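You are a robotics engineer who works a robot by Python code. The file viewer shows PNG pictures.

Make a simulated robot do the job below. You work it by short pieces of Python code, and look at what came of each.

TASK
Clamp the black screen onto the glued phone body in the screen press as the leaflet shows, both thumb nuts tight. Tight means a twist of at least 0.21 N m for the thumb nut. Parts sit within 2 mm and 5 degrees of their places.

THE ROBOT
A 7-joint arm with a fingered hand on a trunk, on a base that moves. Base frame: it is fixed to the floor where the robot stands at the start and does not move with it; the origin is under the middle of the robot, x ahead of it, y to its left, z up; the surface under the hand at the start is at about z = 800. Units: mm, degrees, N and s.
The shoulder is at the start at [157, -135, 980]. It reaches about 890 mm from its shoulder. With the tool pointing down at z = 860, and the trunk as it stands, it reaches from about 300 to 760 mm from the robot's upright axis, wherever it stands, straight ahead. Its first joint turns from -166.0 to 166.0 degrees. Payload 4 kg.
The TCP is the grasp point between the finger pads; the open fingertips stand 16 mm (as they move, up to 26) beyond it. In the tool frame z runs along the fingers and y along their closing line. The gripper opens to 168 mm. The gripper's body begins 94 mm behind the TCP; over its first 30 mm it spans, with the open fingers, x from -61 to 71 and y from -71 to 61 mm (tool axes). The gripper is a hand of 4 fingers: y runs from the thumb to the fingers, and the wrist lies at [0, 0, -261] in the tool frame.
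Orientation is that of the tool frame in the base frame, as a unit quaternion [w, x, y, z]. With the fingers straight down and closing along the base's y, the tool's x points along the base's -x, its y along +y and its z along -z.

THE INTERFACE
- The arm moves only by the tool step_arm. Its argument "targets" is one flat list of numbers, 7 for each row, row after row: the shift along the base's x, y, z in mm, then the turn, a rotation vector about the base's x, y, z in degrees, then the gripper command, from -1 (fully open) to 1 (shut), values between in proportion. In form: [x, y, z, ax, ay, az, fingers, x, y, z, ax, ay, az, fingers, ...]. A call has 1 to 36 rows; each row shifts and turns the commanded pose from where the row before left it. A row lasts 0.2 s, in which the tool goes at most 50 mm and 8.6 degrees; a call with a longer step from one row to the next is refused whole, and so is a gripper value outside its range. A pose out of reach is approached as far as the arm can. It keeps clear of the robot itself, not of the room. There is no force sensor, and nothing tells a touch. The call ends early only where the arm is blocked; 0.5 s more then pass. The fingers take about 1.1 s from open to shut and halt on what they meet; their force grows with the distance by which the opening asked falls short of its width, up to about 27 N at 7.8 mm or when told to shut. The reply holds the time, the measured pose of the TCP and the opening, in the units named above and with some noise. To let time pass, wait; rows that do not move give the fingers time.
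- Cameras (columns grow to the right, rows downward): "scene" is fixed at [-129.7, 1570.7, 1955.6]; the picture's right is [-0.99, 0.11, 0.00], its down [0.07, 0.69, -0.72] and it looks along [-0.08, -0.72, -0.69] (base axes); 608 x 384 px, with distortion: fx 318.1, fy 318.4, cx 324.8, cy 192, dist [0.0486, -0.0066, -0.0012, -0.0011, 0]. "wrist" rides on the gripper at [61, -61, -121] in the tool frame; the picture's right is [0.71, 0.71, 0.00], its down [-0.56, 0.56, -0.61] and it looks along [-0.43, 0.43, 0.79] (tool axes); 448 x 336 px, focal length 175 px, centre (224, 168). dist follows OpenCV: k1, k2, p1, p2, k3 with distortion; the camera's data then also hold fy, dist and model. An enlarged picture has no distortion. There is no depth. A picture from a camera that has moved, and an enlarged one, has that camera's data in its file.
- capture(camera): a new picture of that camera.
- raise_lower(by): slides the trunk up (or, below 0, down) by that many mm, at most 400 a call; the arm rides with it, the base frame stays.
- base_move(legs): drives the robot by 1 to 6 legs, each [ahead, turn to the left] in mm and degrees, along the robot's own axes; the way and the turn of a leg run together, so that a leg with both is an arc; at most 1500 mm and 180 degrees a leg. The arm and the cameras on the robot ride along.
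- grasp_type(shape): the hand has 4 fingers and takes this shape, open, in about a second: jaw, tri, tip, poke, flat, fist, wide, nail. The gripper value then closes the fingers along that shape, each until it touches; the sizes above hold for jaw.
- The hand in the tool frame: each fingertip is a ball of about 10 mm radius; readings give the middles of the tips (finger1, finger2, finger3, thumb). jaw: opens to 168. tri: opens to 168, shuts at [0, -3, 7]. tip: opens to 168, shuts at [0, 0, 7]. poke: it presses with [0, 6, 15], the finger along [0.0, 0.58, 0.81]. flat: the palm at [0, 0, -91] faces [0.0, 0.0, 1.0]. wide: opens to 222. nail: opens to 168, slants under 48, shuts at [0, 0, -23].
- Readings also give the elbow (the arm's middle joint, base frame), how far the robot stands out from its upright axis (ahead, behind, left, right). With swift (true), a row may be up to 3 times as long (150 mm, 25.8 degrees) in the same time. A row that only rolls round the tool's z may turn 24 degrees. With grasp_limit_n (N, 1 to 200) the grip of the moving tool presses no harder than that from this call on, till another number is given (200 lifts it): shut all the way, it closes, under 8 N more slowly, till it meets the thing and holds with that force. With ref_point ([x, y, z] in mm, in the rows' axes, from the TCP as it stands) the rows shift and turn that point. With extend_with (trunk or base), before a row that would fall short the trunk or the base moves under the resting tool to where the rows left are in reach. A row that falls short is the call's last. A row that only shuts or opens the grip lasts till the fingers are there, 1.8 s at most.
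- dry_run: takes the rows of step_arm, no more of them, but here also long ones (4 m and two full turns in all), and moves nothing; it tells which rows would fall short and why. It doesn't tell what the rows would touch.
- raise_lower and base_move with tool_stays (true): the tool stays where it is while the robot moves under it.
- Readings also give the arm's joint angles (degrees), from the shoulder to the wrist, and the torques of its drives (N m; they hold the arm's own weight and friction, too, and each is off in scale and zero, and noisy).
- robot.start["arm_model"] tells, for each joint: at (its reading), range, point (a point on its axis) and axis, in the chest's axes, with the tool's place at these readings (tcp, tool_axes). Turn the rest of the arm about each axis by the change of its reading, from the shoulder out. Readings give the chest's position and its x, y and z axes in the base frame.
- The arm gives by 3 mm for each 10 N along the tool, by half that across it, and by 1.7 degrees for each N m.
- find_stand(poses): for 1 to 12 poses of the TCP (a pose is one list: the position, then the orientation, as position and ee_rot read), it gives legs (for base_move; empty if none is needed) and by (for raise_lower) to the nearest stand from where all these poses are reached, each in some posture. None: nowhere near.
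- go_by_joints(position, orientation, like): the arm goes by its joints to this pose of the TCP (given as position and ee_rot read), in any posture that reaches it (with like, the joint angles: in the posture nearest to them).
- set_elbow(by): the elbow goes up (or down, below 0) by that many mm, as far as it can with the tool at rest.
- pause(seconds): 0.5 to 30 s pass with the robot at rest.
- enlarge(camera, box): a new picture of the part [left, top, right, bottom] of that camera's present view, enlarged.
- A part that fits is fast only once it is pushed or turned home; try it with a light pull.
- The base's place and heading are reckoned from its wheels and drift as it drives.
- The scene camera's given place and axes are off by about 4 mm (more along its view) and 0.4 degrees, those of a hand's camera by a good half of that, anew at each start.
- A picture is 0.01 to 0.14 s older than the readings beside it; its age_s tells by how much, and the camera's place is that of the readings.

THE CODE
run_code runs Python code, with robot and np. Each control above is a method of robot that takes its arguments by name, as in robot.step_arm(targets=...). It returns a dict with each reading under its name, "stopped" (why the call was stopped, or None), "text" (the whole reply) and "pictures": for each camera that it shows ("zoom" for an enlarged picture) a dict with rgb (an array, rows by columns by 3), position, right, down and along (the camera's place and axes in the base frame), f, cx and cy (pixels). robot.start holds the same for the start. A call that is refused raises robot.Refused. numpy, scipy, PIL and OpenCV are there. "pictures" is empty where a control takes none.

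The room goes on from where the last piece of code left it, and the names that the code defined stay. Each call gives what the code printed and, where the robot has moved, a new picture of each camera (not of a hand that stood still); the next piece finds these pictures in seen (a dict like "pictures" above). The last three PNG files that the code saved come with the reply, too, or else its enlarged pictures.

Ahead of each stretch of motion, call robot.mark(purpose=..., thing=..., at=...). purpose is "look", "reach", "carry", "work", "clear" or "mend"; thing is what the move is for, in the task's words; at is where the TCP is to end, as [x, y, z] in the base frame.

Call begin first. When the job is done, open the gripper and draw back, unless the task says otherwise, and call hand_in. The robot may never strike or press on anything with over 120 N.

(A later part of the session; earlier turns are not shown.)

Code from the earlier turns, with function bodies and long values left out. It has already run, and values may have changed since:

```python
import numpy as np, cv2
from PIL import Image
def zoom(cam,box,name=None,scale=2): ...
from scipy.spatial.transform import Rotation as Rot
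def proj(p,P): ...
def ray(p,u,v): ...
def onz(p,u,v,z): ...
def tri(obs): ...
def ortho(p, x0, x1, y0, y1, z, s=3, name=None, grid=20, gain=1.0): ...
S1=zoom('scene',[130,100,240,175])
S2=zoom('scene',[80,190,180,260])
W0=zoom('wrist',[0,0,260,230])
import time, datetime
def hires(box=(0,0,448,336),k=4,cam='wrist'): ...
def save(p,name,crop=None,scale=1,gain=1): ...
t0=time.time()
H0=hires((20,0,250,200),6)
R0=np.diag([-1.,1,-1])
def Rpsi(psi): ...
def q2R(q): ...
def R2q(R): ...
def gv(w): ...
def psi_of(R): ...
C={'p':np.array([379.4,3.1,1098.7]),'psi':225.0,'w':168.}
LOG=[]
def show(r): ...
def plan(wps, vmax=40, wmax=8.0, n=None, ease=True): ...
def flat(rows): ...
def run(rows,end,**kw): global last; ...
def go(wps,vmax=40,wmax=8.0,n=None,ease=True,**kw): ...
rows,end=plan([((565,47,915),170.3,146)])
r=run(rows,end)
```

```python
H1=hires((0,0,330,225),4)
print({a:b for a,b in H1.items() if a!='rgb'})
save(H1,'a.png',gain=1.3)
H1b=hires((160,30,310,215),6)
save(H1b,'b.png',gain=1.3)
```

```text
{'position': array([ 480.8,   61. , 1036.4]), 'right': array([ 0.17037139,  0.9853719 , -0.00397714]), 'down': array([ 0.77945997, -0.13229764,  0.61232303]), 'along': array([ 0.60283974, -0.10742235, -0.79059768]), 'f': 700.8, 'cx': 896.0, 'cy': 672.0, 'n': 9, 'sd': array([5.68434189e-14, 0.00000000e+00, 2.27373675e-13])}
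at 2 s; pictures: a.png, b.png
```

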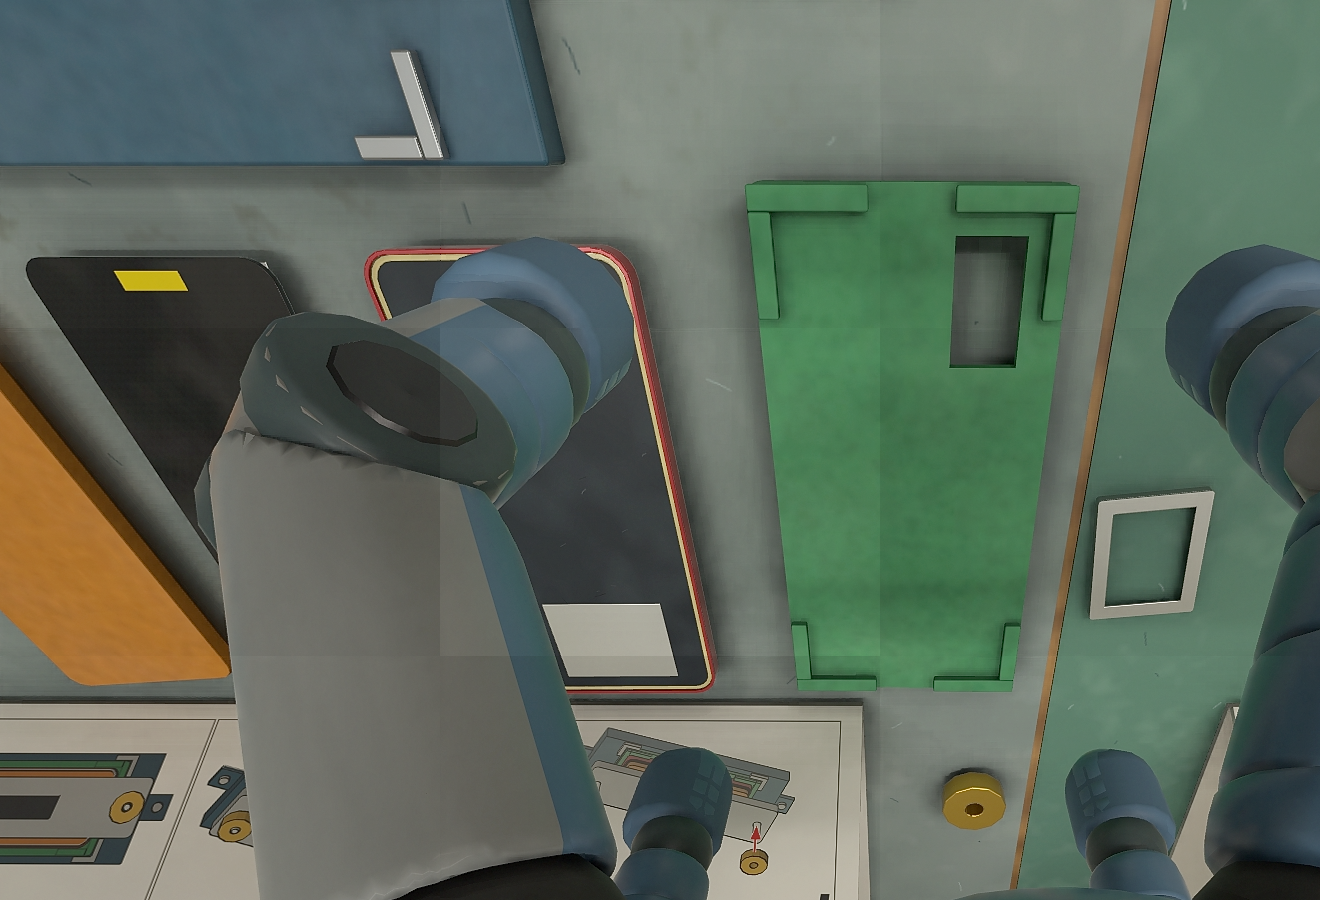

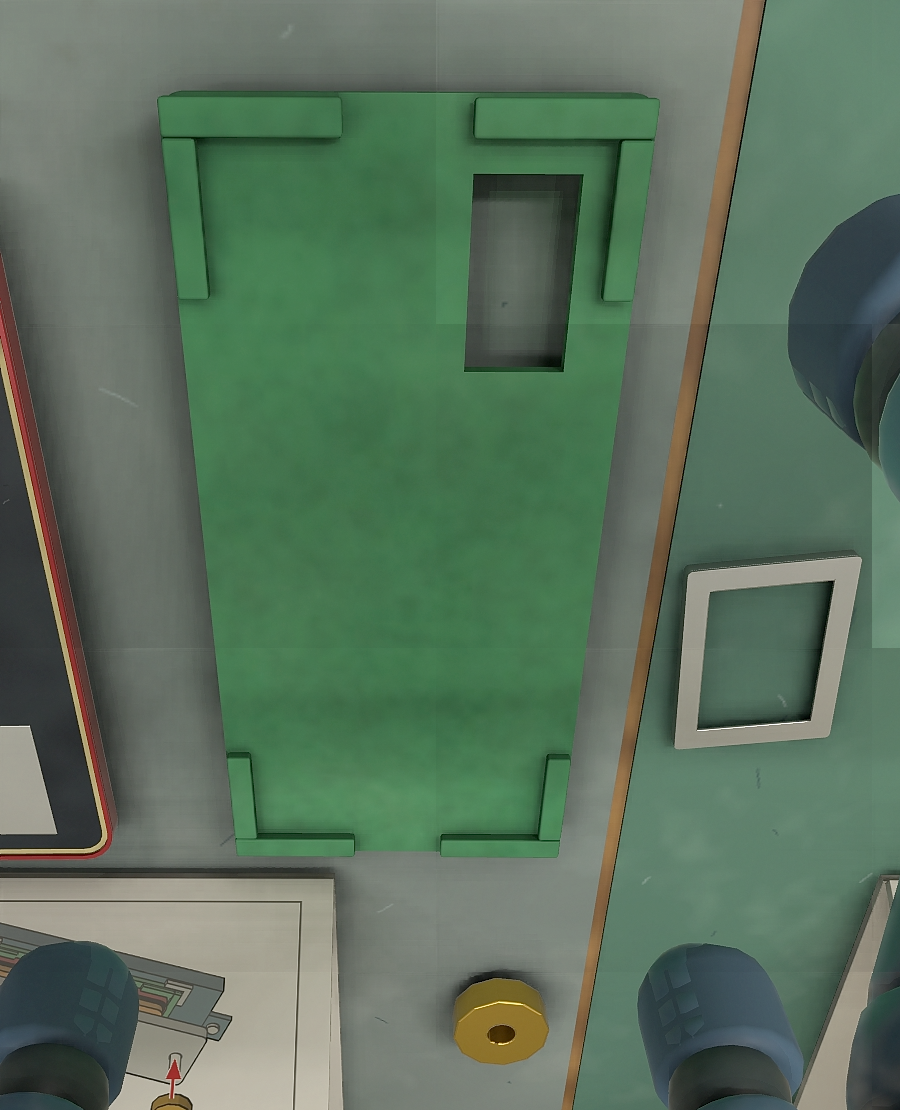

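```python
def crop(p,box,scale,name,gain=1.3,tick=20,pts=None):
    im=(p['rgb'] if isinstance(p,dict) else p)[box[1]:box[3],box[0]:box[2]]
    im=(255*(im/255.)**(1/gain)).astype(np.uint8)
    im=cv2.resize(im,None,fx=scale,fy=scale,interpolation=cv2.INTER_CUBIC)
    for u in range(int(np.ceil(box[0]/tick)*tick),box[2],tick):
        c=int((u-box[0])*scale); cv2.line(im,(c,0),(c,8),(255,255,0),1); cv2.putText(im,str(u),(c-12,20),0,.35,(255,255,0),1)
    for v in range(int(np.ceil(box[1]/tick)*tick),box[3],tick):
        c=int((v-box[1])*scale); cv2.line(im,(0,c),(8,c),(255,255,0),1); cv2.putText(im,str(v),(10,c+4),0,.35,(255,255,0),1)
    if pts is not None:
        for u,v in pts: cv2.circle(im,(int(round((u-box[0])*scale-.5)),int(round((v-box[1])*scale-.5))),3,(255,0,255),1)
    Image.fromarray(im).save(name)
crop(H0,(760,700,1210,1130),2.5,'a.png')
crop(H0,(800,300,1220,720),2.5,'b.png')
```

```text
at 2 s; pictures: a.png, b.png
```

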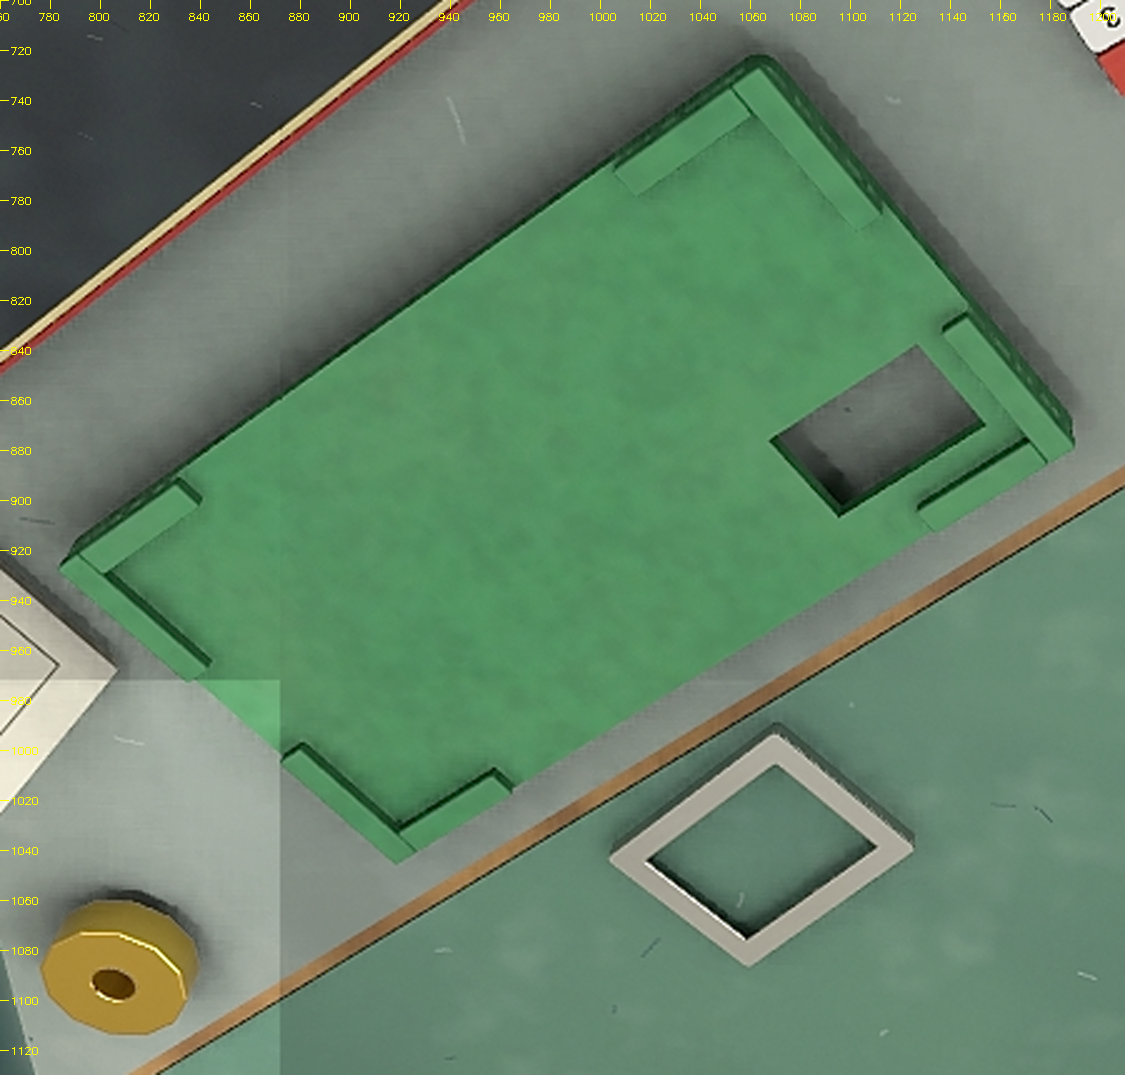

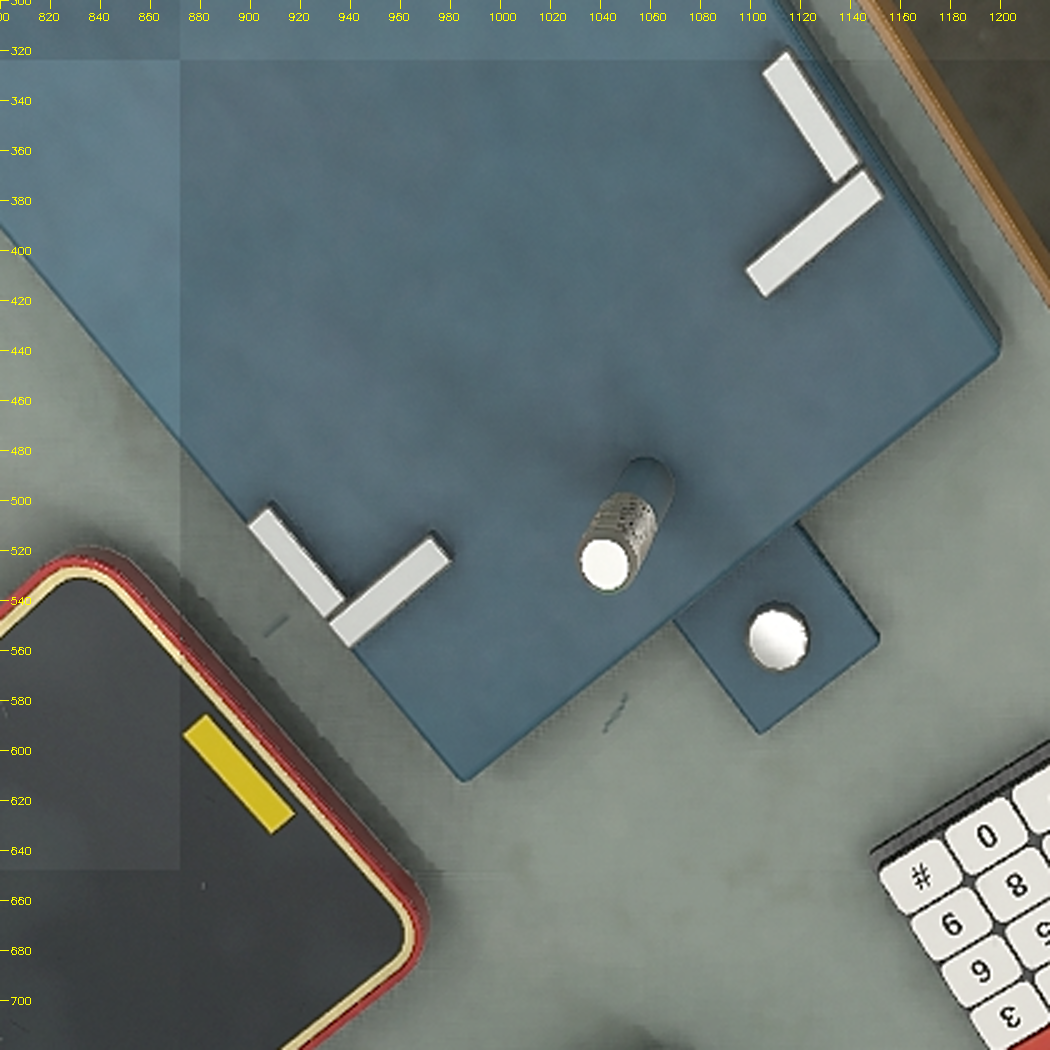

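```python
a=lambda u,v:(H0,760+u/2.5,700+v/2.5)
b=lambda u,v:(H0,800+u/2.5,300+v/2.5)
M={'win_ni':[a(917,345),(H1b,473,174)],'win_no':[a(986,425),(H1b,583,174)],'win_fo':[a(839,517),(H1b,564,372)],'win_fi':[a(768,441),(H1b,464,372)],
'w_nr':[a(759,68),(H1b,159,97)],'w_nl':[a(1075,444),(H1b,659,99)],'w_fl':[a(398,864),(H1b,559,857)],'w_fr':[a(59,568),(H1b,236,856)],
't1':[a(456,120),(H1b,119,397)],'t2':[a(848,409),(H1b,504,304)],'t3':[a(650,948),(H1b,758,778)],'t4':[a(741,899),(H1b,782,701)],'t5':[a(852,705),(H1b,720,505)],'t6':[a(129,741),(H1b,385,909)],'t7':[a(443,950),(H1b,645,881)],
't8':[b(615,713),(H1,572,56)],'t9':[b(276,626),(H1,467,213)],
'f1':[a(776,732),(H1b,687,572)],'f2':[a(915,847),(H1b,862,557)],'f3':[a(749,967),(H1b,829,737)],'f4':[a(609,859),(H1b,674,749)],
'nut':[a(113,985),(H1b,501,1034)],
'br1':[b(350,647),(H1,444,157)],'br2':[b(432,536),(H1,391,52)],'br3':[b(452,559),(H1,409,51)],'br4':[b(248,526),(H1,360,158)],'br5':[b(269,507),(H1,356,138)],'plate':[b(464,781),(H1,548,164)],
'bodyplate':[(H0,758,802),(H1,660,604)],'bodyplate2':[(H0,708,843),(H1,678,676)]}
for k,o in M.items():
    X,e=tri(o); print(k,np.round(X,1),np.round(e,2))
```

```text
win_ni [507.   71.3 811. ] [1.15 1.15]
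win_no [510.4  91.  810.8] [1.25 1.25]
win_fo [545.   85.8 808.1] [1.13 1.13]
win_fi [541.3  65.7 809.2] [1.02 1.02]
w_nr [486.1  18.6 813.4] [1.18 1.18]
w_nl [501.  104.3 813. ] [1.33 1.33]
w_fl [674.9  76.8 806. ] [0.09 0.09]
w_fr [654.4 -11.3 812.3] [0.06 0.06]
t1 [537.1  -9.2 796.2] [0.94 0.94]
t2 [532.8  75.8 796. ] [1.06 1.06]
t3 [674.3 137.8 783.4] [0.42 0.42]
t4 [648.4 142.8 784. ] [0.54 0.54]
t5 [584.6 121.5 794.5] [1.03 1.03]
t6 [696.7  23.  794.1] [0.13 0.13]
t7 [702.3 103.3 789.9] [0.2 0.2]
t8 [452.7 -20.3 797.8] [1.26 1.26]
t9 [479.2 -65.  797.7] [1.07 1.07]
f1 [598.7 113.5 797.6] [0.75 0.75]
f2 [603.3 155.3 794.8] [1.15 1.15]
f3 [662.4 156.6 784.4] [0.44 0.44]
f4 [652.5 111.5 793.5] [0.26 0.26]
nut [743.7  52.9 808.3] [0.27 0.27]
br1 [467.3 -55.3 815. ] [1.14 1.14]
br2 [446.7 -56.  815.6] [0.93 0.93]
br3 [447.2 -52.1 815.1] [1.04 1.04]
br4 [463.8 -75.4 816.6] [0.83 0.83]
br5 [459.9 -74.7 815.4] [0.96 0.96]
plate [472.9 -31.6 810.4] [0.98 0.98]
bodyplate [606.  -52.5 810.8] [0.32 0.32]
bodyplate2 [639.6 -57.9 811.1] [0.07 0.07]
at 2 s; pictures: none, as the robot has not moved
```

```python
for i in range(4):
    r=robot.capture(camera='wrist'); p=r['pictures']['wrist']; print(p['position'],p['right'],p['down'],p['along'],r.get('time'),r.get('position'))
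print(r['text'])
crop(S1,(120,170,480,384),3.4,'a.png')
crop(S1,(300,60,560,300),4,'b.png')
```

```text
[ 480.8   61.  1036.4] [ 0.1704  0.9854 -0.004 ] [ 0.7795 -0.1323  0.6123] [ 0.6029 -0.1074 -0.7906] None None
[ 480.8   61.  1036.4] [ 0.1704  0.9854 -0.004 ] [ 0.7795 -0.1323  0.6123] [ 0.6029 -0.1074 -0.7906] None None
[ 480.8   61.  1036.4] [ 0.1704  0.9854 -0.004 ] [ 0.7795 -0.1323  0.6123] [ 0.6029 -0.1074 -0.7906] None None
[ 480.8   61.  1036.4] [ 0.1704  0.9854 -0.004 ] [ 0.7795 -0.1323  0.6123] [ 0.6029 -0.1074 -0.7906] None None
taken
at 2 s; pictures: a.png, b.png
```

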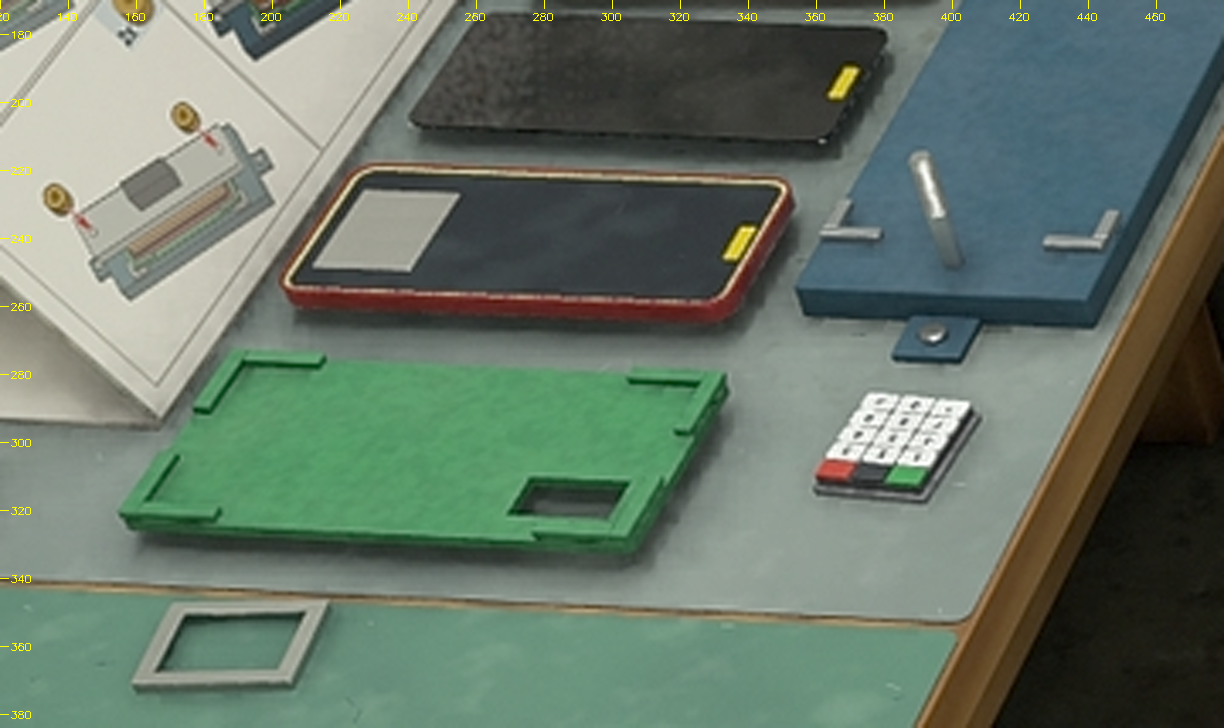

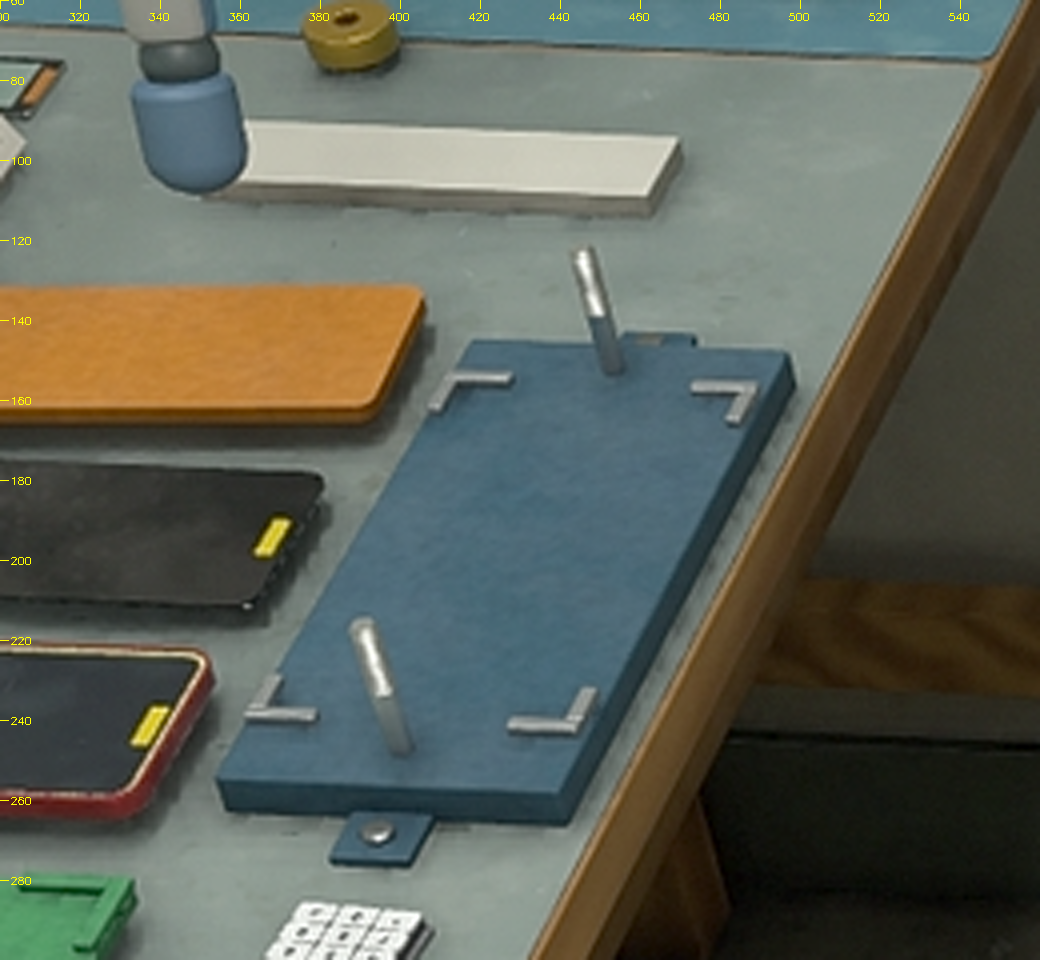

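```python
from scipy.optimize import least_squares
sa=lambda u,v:(S1,120+u/3.4,170+v/3.4)
sb=lambda u,v:(S1,300+u/4,60+v/4)
add={'win_fo':sa(508,515),'win_fi':sa(527,478),'win_ni':sa(630,480),'w_nr':sa(725,373),'w_fr':sa(231,350),'w_fl':sa(120,515),
'f1':sa(330,602),'f2':sa(294,684),'f3':sa(133,683),'f4':sa(172,603),'plate':sa(797,289),'bodyplate':sa(410,270),'bodyplate2':sa(312,268)}
for k,v in add.items():
    if len(M[k])==2: M[k].append(v)
M['yb']=[b(239,774),sa(740,243)]
M['screw']=[b(778,640),sa(934,333)]
M['studL']=[b(604,565),sa(920,157)]
M['plate2']=[b(998,353),sa(1086,300)]
M['ys']=[(H1,151,281),sa(844,83)]
M['platebot']=[(H1,565,162),sa(803,314)]
GR={'table':['t%d'%i for i in range(1,10)]+['platebot'],'win':['win_ni','win_no','win_fo','win_fi'],'wall':['w_nr','w_nl','w_fl','w_fr'],'frame':['f1','f2','f3','f4'],
'br':['br1','br2','br3','br4','br5'],'bodyp':['bodyplate','bodyplate2'],'plate':['plate','plate2']}
def camR(p): 
    R=np.stack([p['right'],p['down'],p['along']],1);U,_,V=np.linalg.svd(R);return U@V
def vkey(p): return tuple(np.round(p['position'],1))
def isscene(p): return p['position'][2]>1800
def corrected(p,mount,dv=np.zeros(6)):
    R=camR(p); pos=np.array(p['position'],float)+R@mount[:3]+dv[:3]
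    R=Rot.from_rotvec(np.radians(dv[3:6])).as_matrix()@R@Rot.from_rotvec(np.radians(mount[3:6])).as_matrix()
    q=dict(p); q['position']=pos; q['right'],q['down'],q['along']=R.T; return q
def BA(M,GR,verbose=True,sp=0.3,sr=0.06,extra=None):
    names=list(M); views=sorted({vkey(o[0]) for k in names for o in M[k] if not isscene(o[0])})
    gof={k:g for g,ks in GR.items() for k in ks}; gs=list(GR)
    X0=[];
    for k in names:
        if k in gof: z=ZG.get(gof[k],808); X0.append(onz(*M[k][0],z))
        else: X0.append(tri(M[k])[0])
    x0=np.r_[np.zeros(12),np.zeros(6*len(views)),[ZG.get(g,808) for g in gs],np.ravel(X0)]
    def unpack(x):
        mt,ms=x[:6],x[6:12]; dv=x[12:12+6*len(views)].reshape(-1,6); i=12+6*len(views)
        zg=dict(zip(gs,x[i:i+len(gs)])); X=x[i+len(gs):].reshape(-1,3); return mt,ms,dv,zg,X
    def res(x,parts=False):
        mt,ms,dv,zg,X=unpack(x); cache={}; out=[];info=[]
        for k,P in zip(names,X):
            for p,u,v in M[k]:
                if id(p) not in cache: cache[id(p)]=corrected(p,ms) if isscene(p) else corrected(p,mt,dv[views.index(vkey(p))])
                e=(proj(cache[id(p)],P)-[u,v]); out+=list(e/(0.7 if not isscene(p) else 0.6)); info.append((k,np.round(e,1)))
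            if k in gof: out.append((P[2]-zg[gof[k]])/0.1)
        out+=list(mt/[1.5,1.5,1.5,.2,.2,.2])+list(ms/[4,4,6,.4,.4,.4])+list((dv/[sp,sp,sp,sr,sr,sr]).ravel())
        if extra: out+=list(extra(dict(zip(names,X)),zg))
        return info if parts else np.array(out)
    s=least_squares(res,x0,loss='soft_l1',f_scale=2,x_scale='jac')
    mt,ms,dv,zg,X=unpack(s.x)
    cov=np.linalg.pinv(s.jac.T@s.jac); sd=np.sqrt(np.diag(cov))
    if verbose:
        print('cost',s.cost,'n',len(s.fun)); print('mount',np.round(mt,2),'+-',np.round(sd[:6],2)); print('scene',np.round(ms,2))
        for v,d in zip(views,dv): print(' view',[float(t) for t in v],np.round(d,2))
        i=12+6*len(views); print({g:(round(float(z),2),round(float(sd[i+j]),2)) for j,(g,z) in enumerate(zg.items())})
        print('big',[(k,e.tolist()) for k,e in res(s.x,True) if np.abs(e).max()>1.6])
    return dict(mt=mt,ms=ms,dv=dict(zip(views,dv)),zg=zg,X=dict(zip(names,X)))
ZG={'table':799,'win':812,'wall':815,'frame':802,'br':815,'bodyp':813,'plate':812}
B=BA(M,GR)
for k,X in B['X'].items(): print(k,np.round(X,1))
```

```text
cost 27.538036433252003 n 225
mount [ 0.11  1.68  1.27 -0.02  0.07 -0.17] +- [0.81 1.31 1.43 0.1  0.12 0.15]
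scene [-2.57 -1.24  2.61 -0.33 -0.24 -0.19]
 view [319.6, -58.0, 1219.9] [-0.02  0.09  0.17  0.02 -0.02 -0.04]
 view [480.8, 61.0, 1036.4] [ 0.01 -0.08 -0.17 -0.    0.02  0.06]
{'table': (800.4, 1.93), 'win': (813.64, 1.92), 'wall': (816.27, 1.92), 'frame': (804.53, 1.94), 'br': (817.66, 1.91), 'bodyp': (815.17, 1.97), 'plate': (812.73, 1.94)}
big []
win_ni [508.   71.7 813.7]
win_no [511.3  91.2 813.6]
win_fo [544.6  85.7 813.6]
win_fi [541.4  66.  813.6]
w_nr [487.5  19.5 816.3]
w_nl [502.  104.3 816.3]
w_fl [668.1  76.2 816.3]
w_fr [653.6  -9.6 816.3]
t1 [537.7  -7.7 800.4]
t2 [533.1  75.9 800.4]
t3 [662.5 132.8 800.4]
t4 [638.5 137.8 800.4]
t5 [583.2 120.6 800.4]
t6 [693.3  24.4 800.4]
t7 [694.8 101.9 800.4]
t8 [454.6 -19.2 800.4]
t9 [481.  -63.5 800.4]
f1 [596.5 112.5 804.5]
f2 [599.3 152.3 804.5]
f3 [648.9 149.1 804.5]
f4 [646.2 109.4 804.5]
nut [738.7  53.7 814.7]
br1 [469.3 -53.8 817.6]
br2 [448.8 -54.8 817.7]
br3 [449.4 -50.7 817.6]
br4 [465.9 -74.3 817.7]
br5 [462.1 -73.2 817.7]
plate [474.7 -30.4 812.7]
bodyplate [605.7 -50.2 815.2]
bodyplate2 [639.  -55.5 815.2]
yb [497.  -55.  815.4]
screw [427.3  -9.4 806. ]
studL [422.9 -37.2 858.3]
plate2 [375.7 -13.7 812.7]
ys [ 481.1 -156.4  810.2]
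platebot [474.7 -30.7 800.4]
at 2 s; pictures: none, as the robot has not moved
```

```python
robot.mark(purpose='reach',thing='green mould',at=[577.8,47.6,825])
r=go([((577.3,47.6,872),170.3,153),((577.3,47.6,825),170.3,153)],vmax=28)
H2=hires((60,0,390,235),4)
save(H2,'a.png',gain=1.3)
S3=zoom('scene',[145,135,205,175],'b.png')
```

```text
t 3.7 pos [577.4, 47.6, 823.7] psi 170.33 zaxis [-0.0036 -0.0026 -1.    ] w 152.5 stopped None
  tips [[85.9, -0.2, 6.7], [0.2, 87.2, 7.1], [-86.0, 0.7, 7.0], [0.2, -86.4, 6.9]] 
  q [29.2, -48.3, 31.6, 103.9, 0.1, 44.7, -16.3] tau [0.31, -0.03, -15.0, -5.2, 0.04, -0.03, 0.0] chest [0.3, -0.6, 1059.4]
  cmd [577.3  47.6 825. ] 170.3 153.0 rows 5
at 4 s; pictures: scene, wrist, a.png, b.png
```

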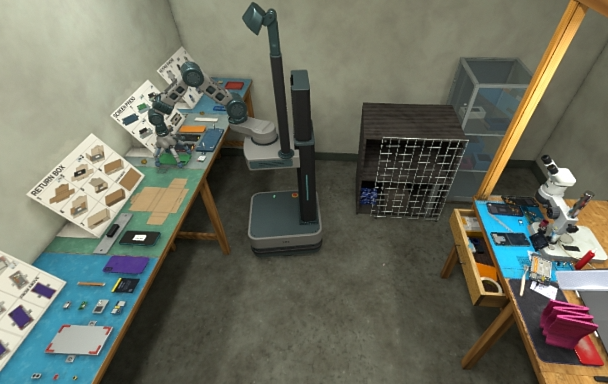

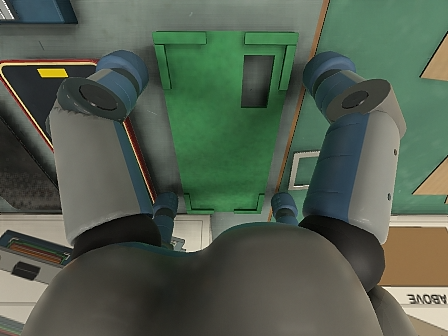

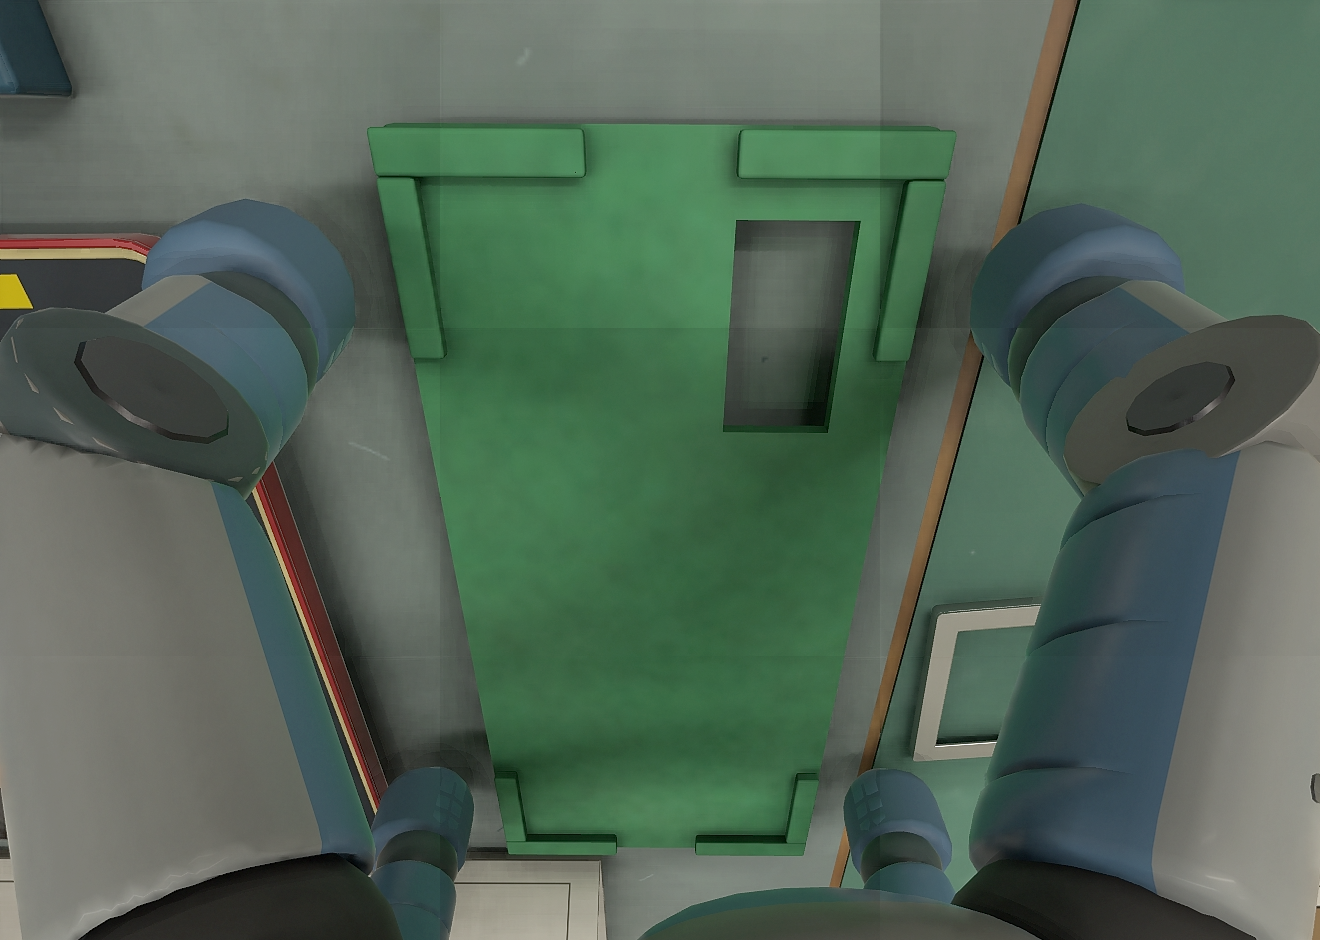

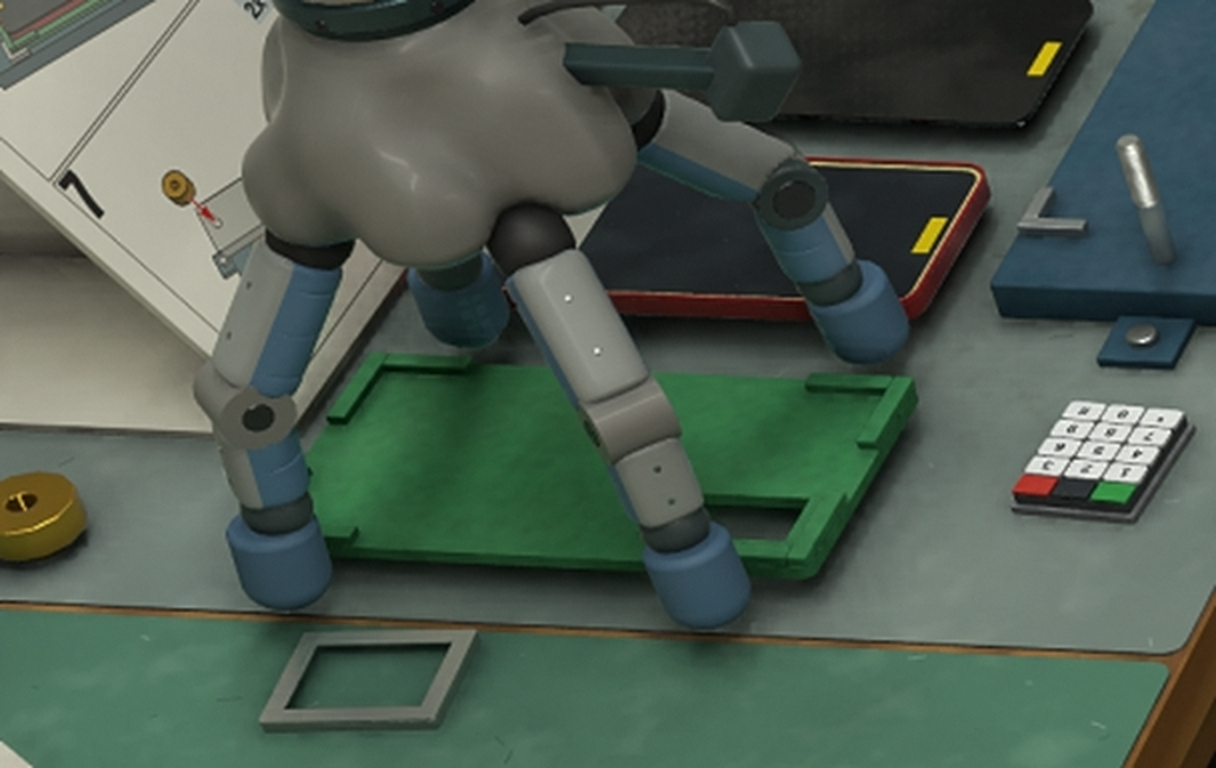

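```python
addH2={'win_ni':(736,220),'win_no':(860,221),'win_fo':(828,432),'win_fi':(723,432),'w_nr':(368,128),'w_nl':(956,131),'w_fl':(805,855),'w_fr':(508,854),
't1':(369,450),'t2':(765,359),'t5':(973,552),'t6':(641,877),'f1':(937,612),'f4':(914,761),'platebot':(74,95)}
for k,v in addH2.items():
    if not any(o[0] is H2 for o in M[k]): M[k].append((H2,)+v)
M['t10']=[(H1,831,140),(H2,524,57),a(893,100)]; GR['table'].append('t10')
B=BA(M,GR)
for k in ('w_nr','w_nl','w_fl','w_fr'): print(k,np.round(B['X'][k],1))
def cam(p):
    if isscene(p): return corrected(p,B['ms'])
    return corrected(p,B['mt'],B['dv'].get(vkey(p),np.zeros(6)))
def tips(r):
    return np.array(r['position'])+np.array(r['fingertips'])@q2R(r['ee_rot']).T
def sphere_outline(p,c,rad,n=40):
    d=c-p['position'];D=np.linalg.norm(d);d=d/D;e1=np.cross(d,[0.3,.2,1]);e1/=np.linalg.norm(e1);e2=np.cross(d,e1)
    t=np.linspace(0,2*np.pi,n);rr=rad*np.sqrt(1-(rad/D)**2)
    return c-d*rad*rad/D+rr*(np.outer(np.cos(t),e1)+np.outer(np.sin(t),e2))
def overlay(p,curves,name,box=None,scale=1,gain=1.3,cols=None,corr=True):
    q=cam(p) if corr else p
    if box is None: box=(0,0,p['rgb'].shape[1],p['rgb'].shape[0])
    im=p['rgb'][box[1]:box[3],box[0]:box[2]]; im=(255*(im/255.)**(1/gain)).astype(np.uint8)
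    im=cv2.resize(im,None,fx=scale,fy=scale,interpolation=cv2.INTER_CUBIC)
    for i,c in enumerate(curves):
        uv=(proj(q,np.array(c))-box[:2])*scale-.5
        cv2.polylines(im,[np.round(uv*16).astype(np.int32)],False,(cols[i] if cols else (255,0,255)),1,cv2.LINE_AA,4)
    Image.fromarray(im).save(name)
T=tips(last);print(np.round(T,1))
overlay(S3,[sphere_outline(cam(S3),c,10) for c in T],'a.png',box=(90,100,500,340),scale=3)
overlay(H2,[sphere_outline(cam(H2),c,10) for c in T],'b.png')
```

```text
cost 49.935315083045666 n 268
mount [-0.52  1.89  1.4  -0.02  0.12 -0.16] +- [0.77 1.34 1.46 0.08 0.12 0.14]
scene [-2.42 -1.27  2.25 -0.34 -0.25 -0.2 ]
 view [319.6, -58.0, 1219.9] [-0.    0.11  0.22  0.02 -0.04 -0.05]
 view [480.8, 61.0, 1036.4] [ 0.32  0.33 -0.21  0.04 -0.    0.07]
 view [493.0, 63.1, 946.1] [-0.33 -0.51 -0.01 -0.02  0.04 -0.  ]
{'table': (800.38, 1.87), 'win': (813.61, 1.87), 'wall': (816.47, 1.87), 'frame': (804.45, 1.89), 'br': (817.51, 1.87), 'bodyp': (815.1, 1.93), 'plate': (812.66, 1.9)}
big [('t6', [4.4, 0.3])]
w_nr [488.1  19.6 816.5]
w_nl [502.6 104.4 816.5]
w_fl [668.7  76.5 816.5]
w_fr [654.1  -9.5 816.5]
[[527.5 117.5 817. ]
 [648.4  98.2 816.2]
 [627.7 -22.2 816.7]
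 [506.8  -2.2 817.2]]
at 4 s; pictures: a.png, b.png
```

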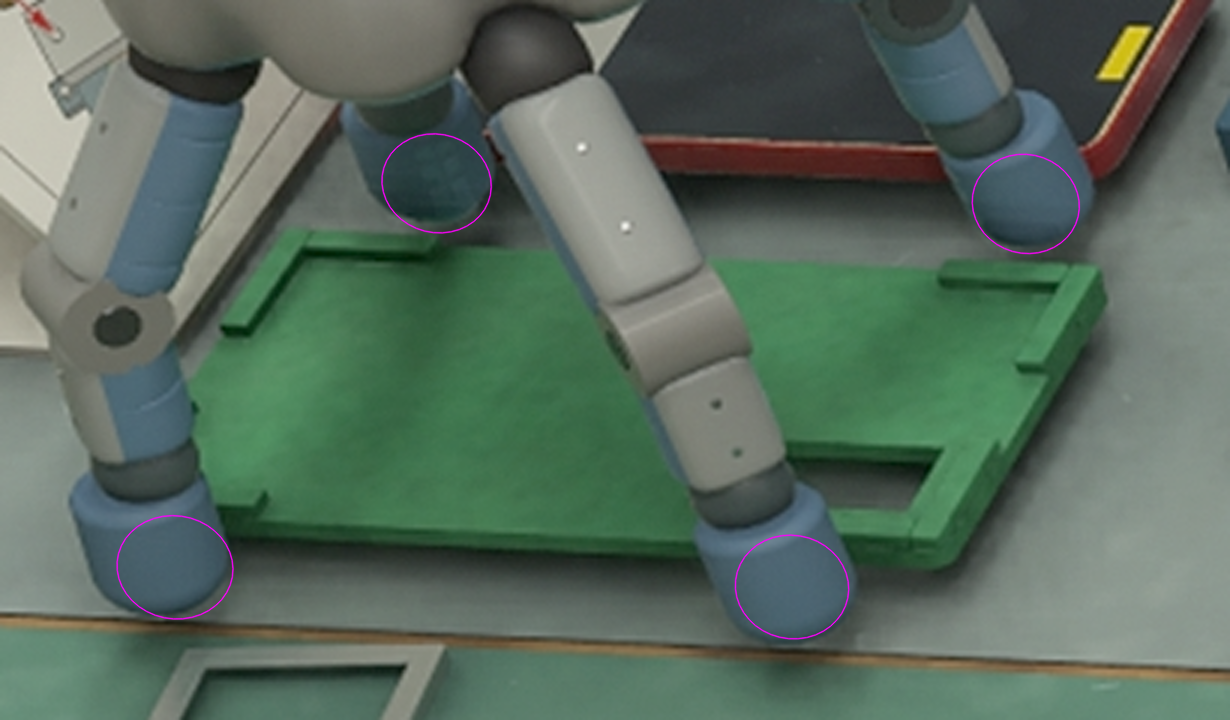

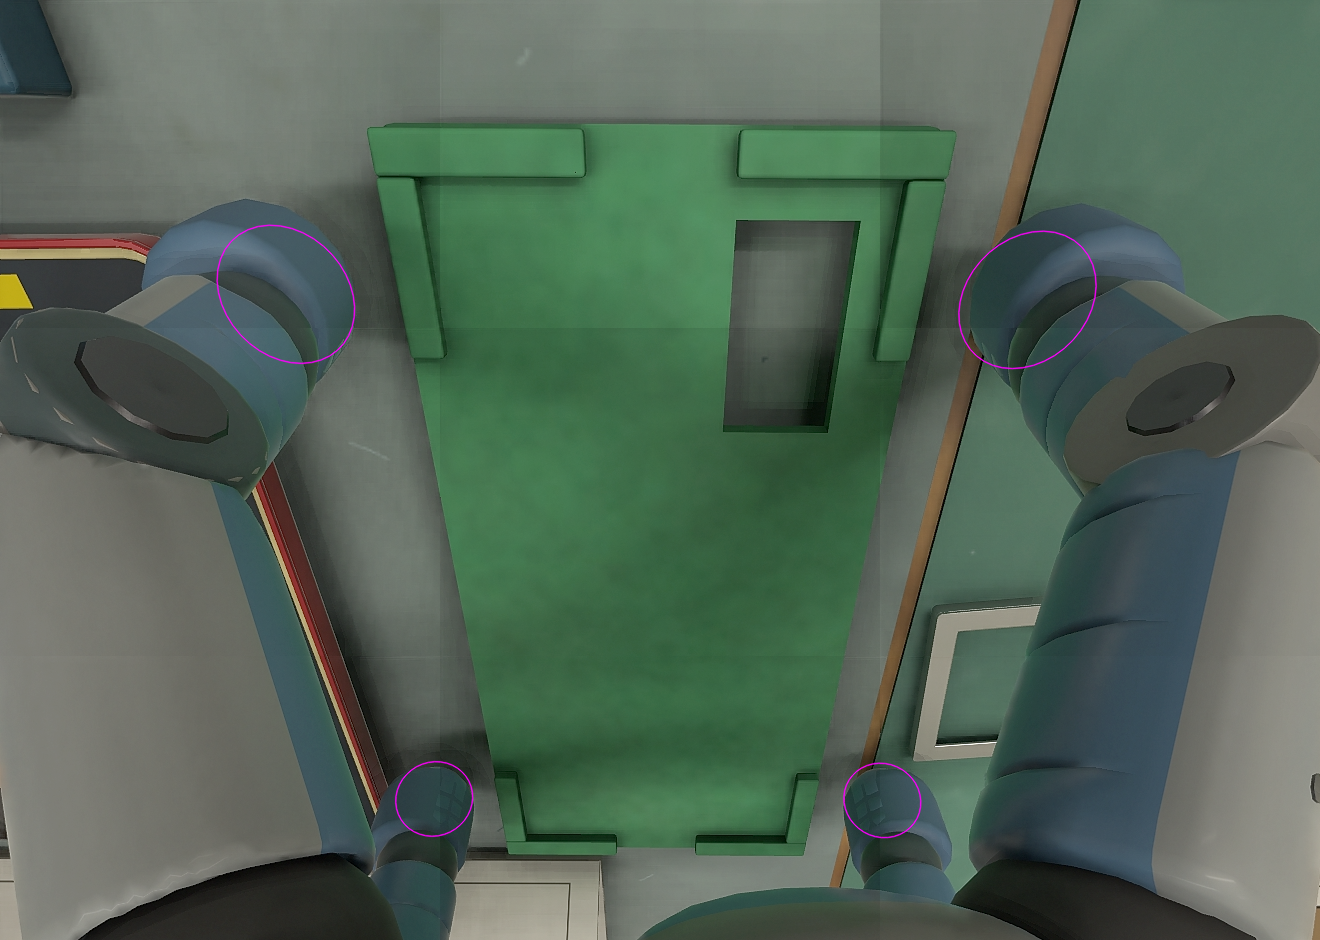

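```python
def grip(w,limit=None,extra=0):
    kw={'grasp_limit_n':limit} if limit else {}
    return run([[0,0,0,0,0,0,gv(w)]]*(1+extra),np.r_[C['p'],C['psi'],w],**kw)
r=grip(0,12)
H3=hires((60,0,390,235),4)
save(H3,'a.png',gain=1.3)
print(np.round(tips(r),1))
```

```text
t 5.2 pos [576.8, 48.2, 825.2] psi 170.23 zaxis [ 9.0e-04 -2.7e-03 -1.0e+00] w 123.0 stopped None
  tips [[71.3, 0.4, 5.9], [0.3, 69.4, 7.4], [-68.8, -0.1, 6.4], [0.6, -70.6, 7.0]] 
  q [29.2, -48.3, 31.4, 103.9, 0.2, 44.8, -16.3] tau [-0.15, -0.2, -13.32, -4.89, 0.03, -0.16, 0.01] chest [-0.1, -0.7, 1059.5]
  cmd [577.3  47.6 825. ] 170.3 0.0 rows 1
[[536.  106.7 819.1]
 [633.3  88.5 817.7]
 [616.4  -8.1 819. ]
 [518.8   7.9 818.3]]
at 5 s; pictures: scene, wrist, a.png
```

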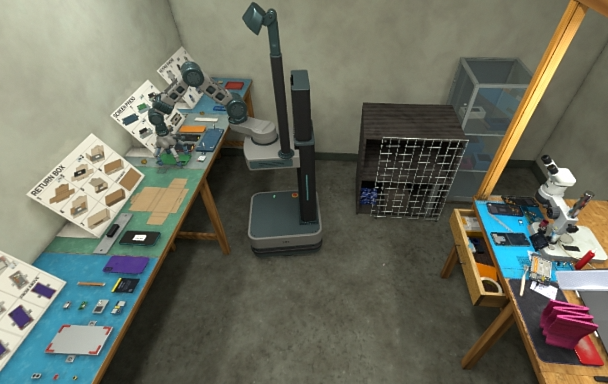

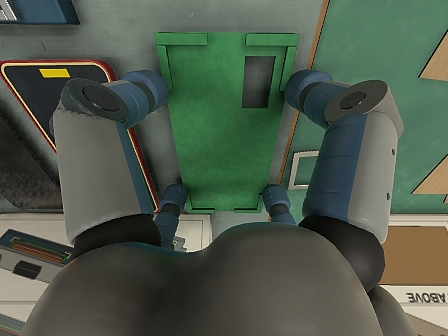

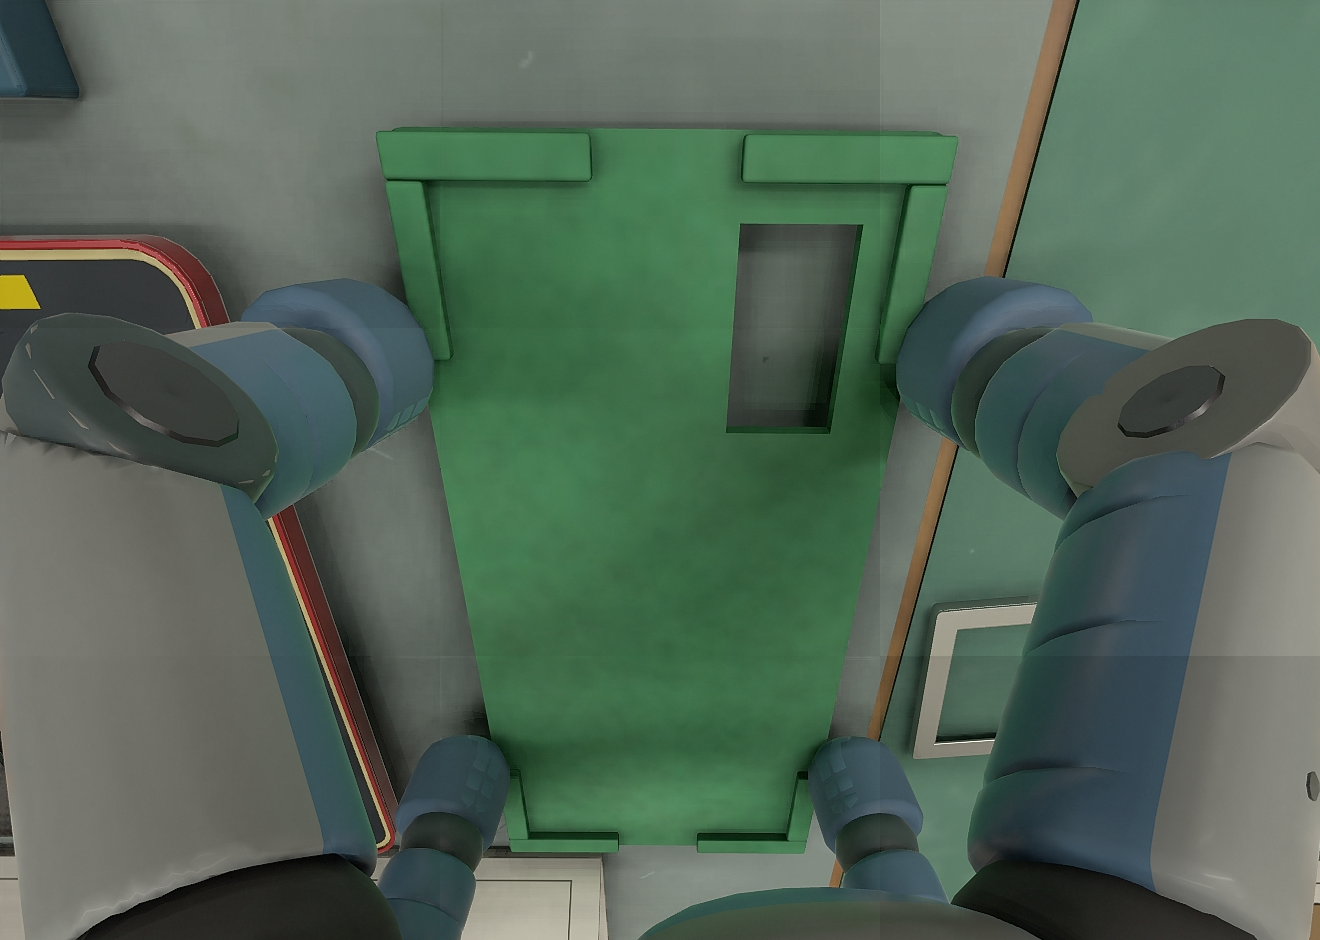

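```python
robot.mark(purpose='mend',thing='green mould',at=[577.6,47.6,821.8])
r=run([[0,0,0,0,0,0,gv(143)],[0.3,0,-3.2,0,0,0,gv(143)]],[577.6,47.6,821.8,170.3,143])
print(np.round(tips(r),1))
r=grip(0,10)
print(np.round(tips(r),1))
H3=hires((60,0,390,235),4)
save(H3,'a.png',gain=1.3)
S3=zoom('scene',[145,135,205,175],'b.png')
```

```text
t 7.3 pos [577.7, 47.7, 822.8] psi 170.23 zaxis [ 9.0e-04 -2.7e-03 -1.0e+00] w 142.0 stopped None
  tips [[80.6, -0.7, 6.7], [-0.1, 80.8, 5.8], [-81.9, -0.7, 6.6], [0.1, -80.8, 5.6]] 
  q [29.1, -48.2, 31.9, 103.8, 0.1, 44.4, -16.3] tau [0.02, 0.08, -14.22, -5.07, 0.02, -0.03, 0.02] chest [0.1, -0.7, 1059.4]
  cmd [577.6  47.6 821.8] 170.3 143.0 rows 2
[[530.6 113.1 815.9]
 [643.8  94.2 816.9]
 [624.4 -19.6 816.4]
 [511.6   1.2 817.3]]
t 8.4 pos [577.6, 47.5, 823.0] psi 170.23 zaxis [ 9.0e-04 -2.7e-03 -1.0e+00] w 123.5 stopped None
  tips [[71.1, 0.6, 7.4], [0.2, 72.2, 5.5], [-71.5, -0.1, 6.6], [-0.2, -69.8, 7.1]] 
  q [29.1, -48.3, 31.9, 103.8, 0.2, 44.4, -16.3] tau [-0.26, 0.13, -14.2, -5.34, 0.09, 0.11, 0.0] chest [0.1, -0.7, 1059.5]
  cmd [577.6  47.6 821.8] 170.3 0.0 rows 1
[[537.1 105.9 815.4]
 [636.5  89.3 817.4]
 [618.8 -11.  816.6]
 [520.7   7.1 816. ]]
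at 8 s; pictures: scene, wrist, a.png, b.png
```

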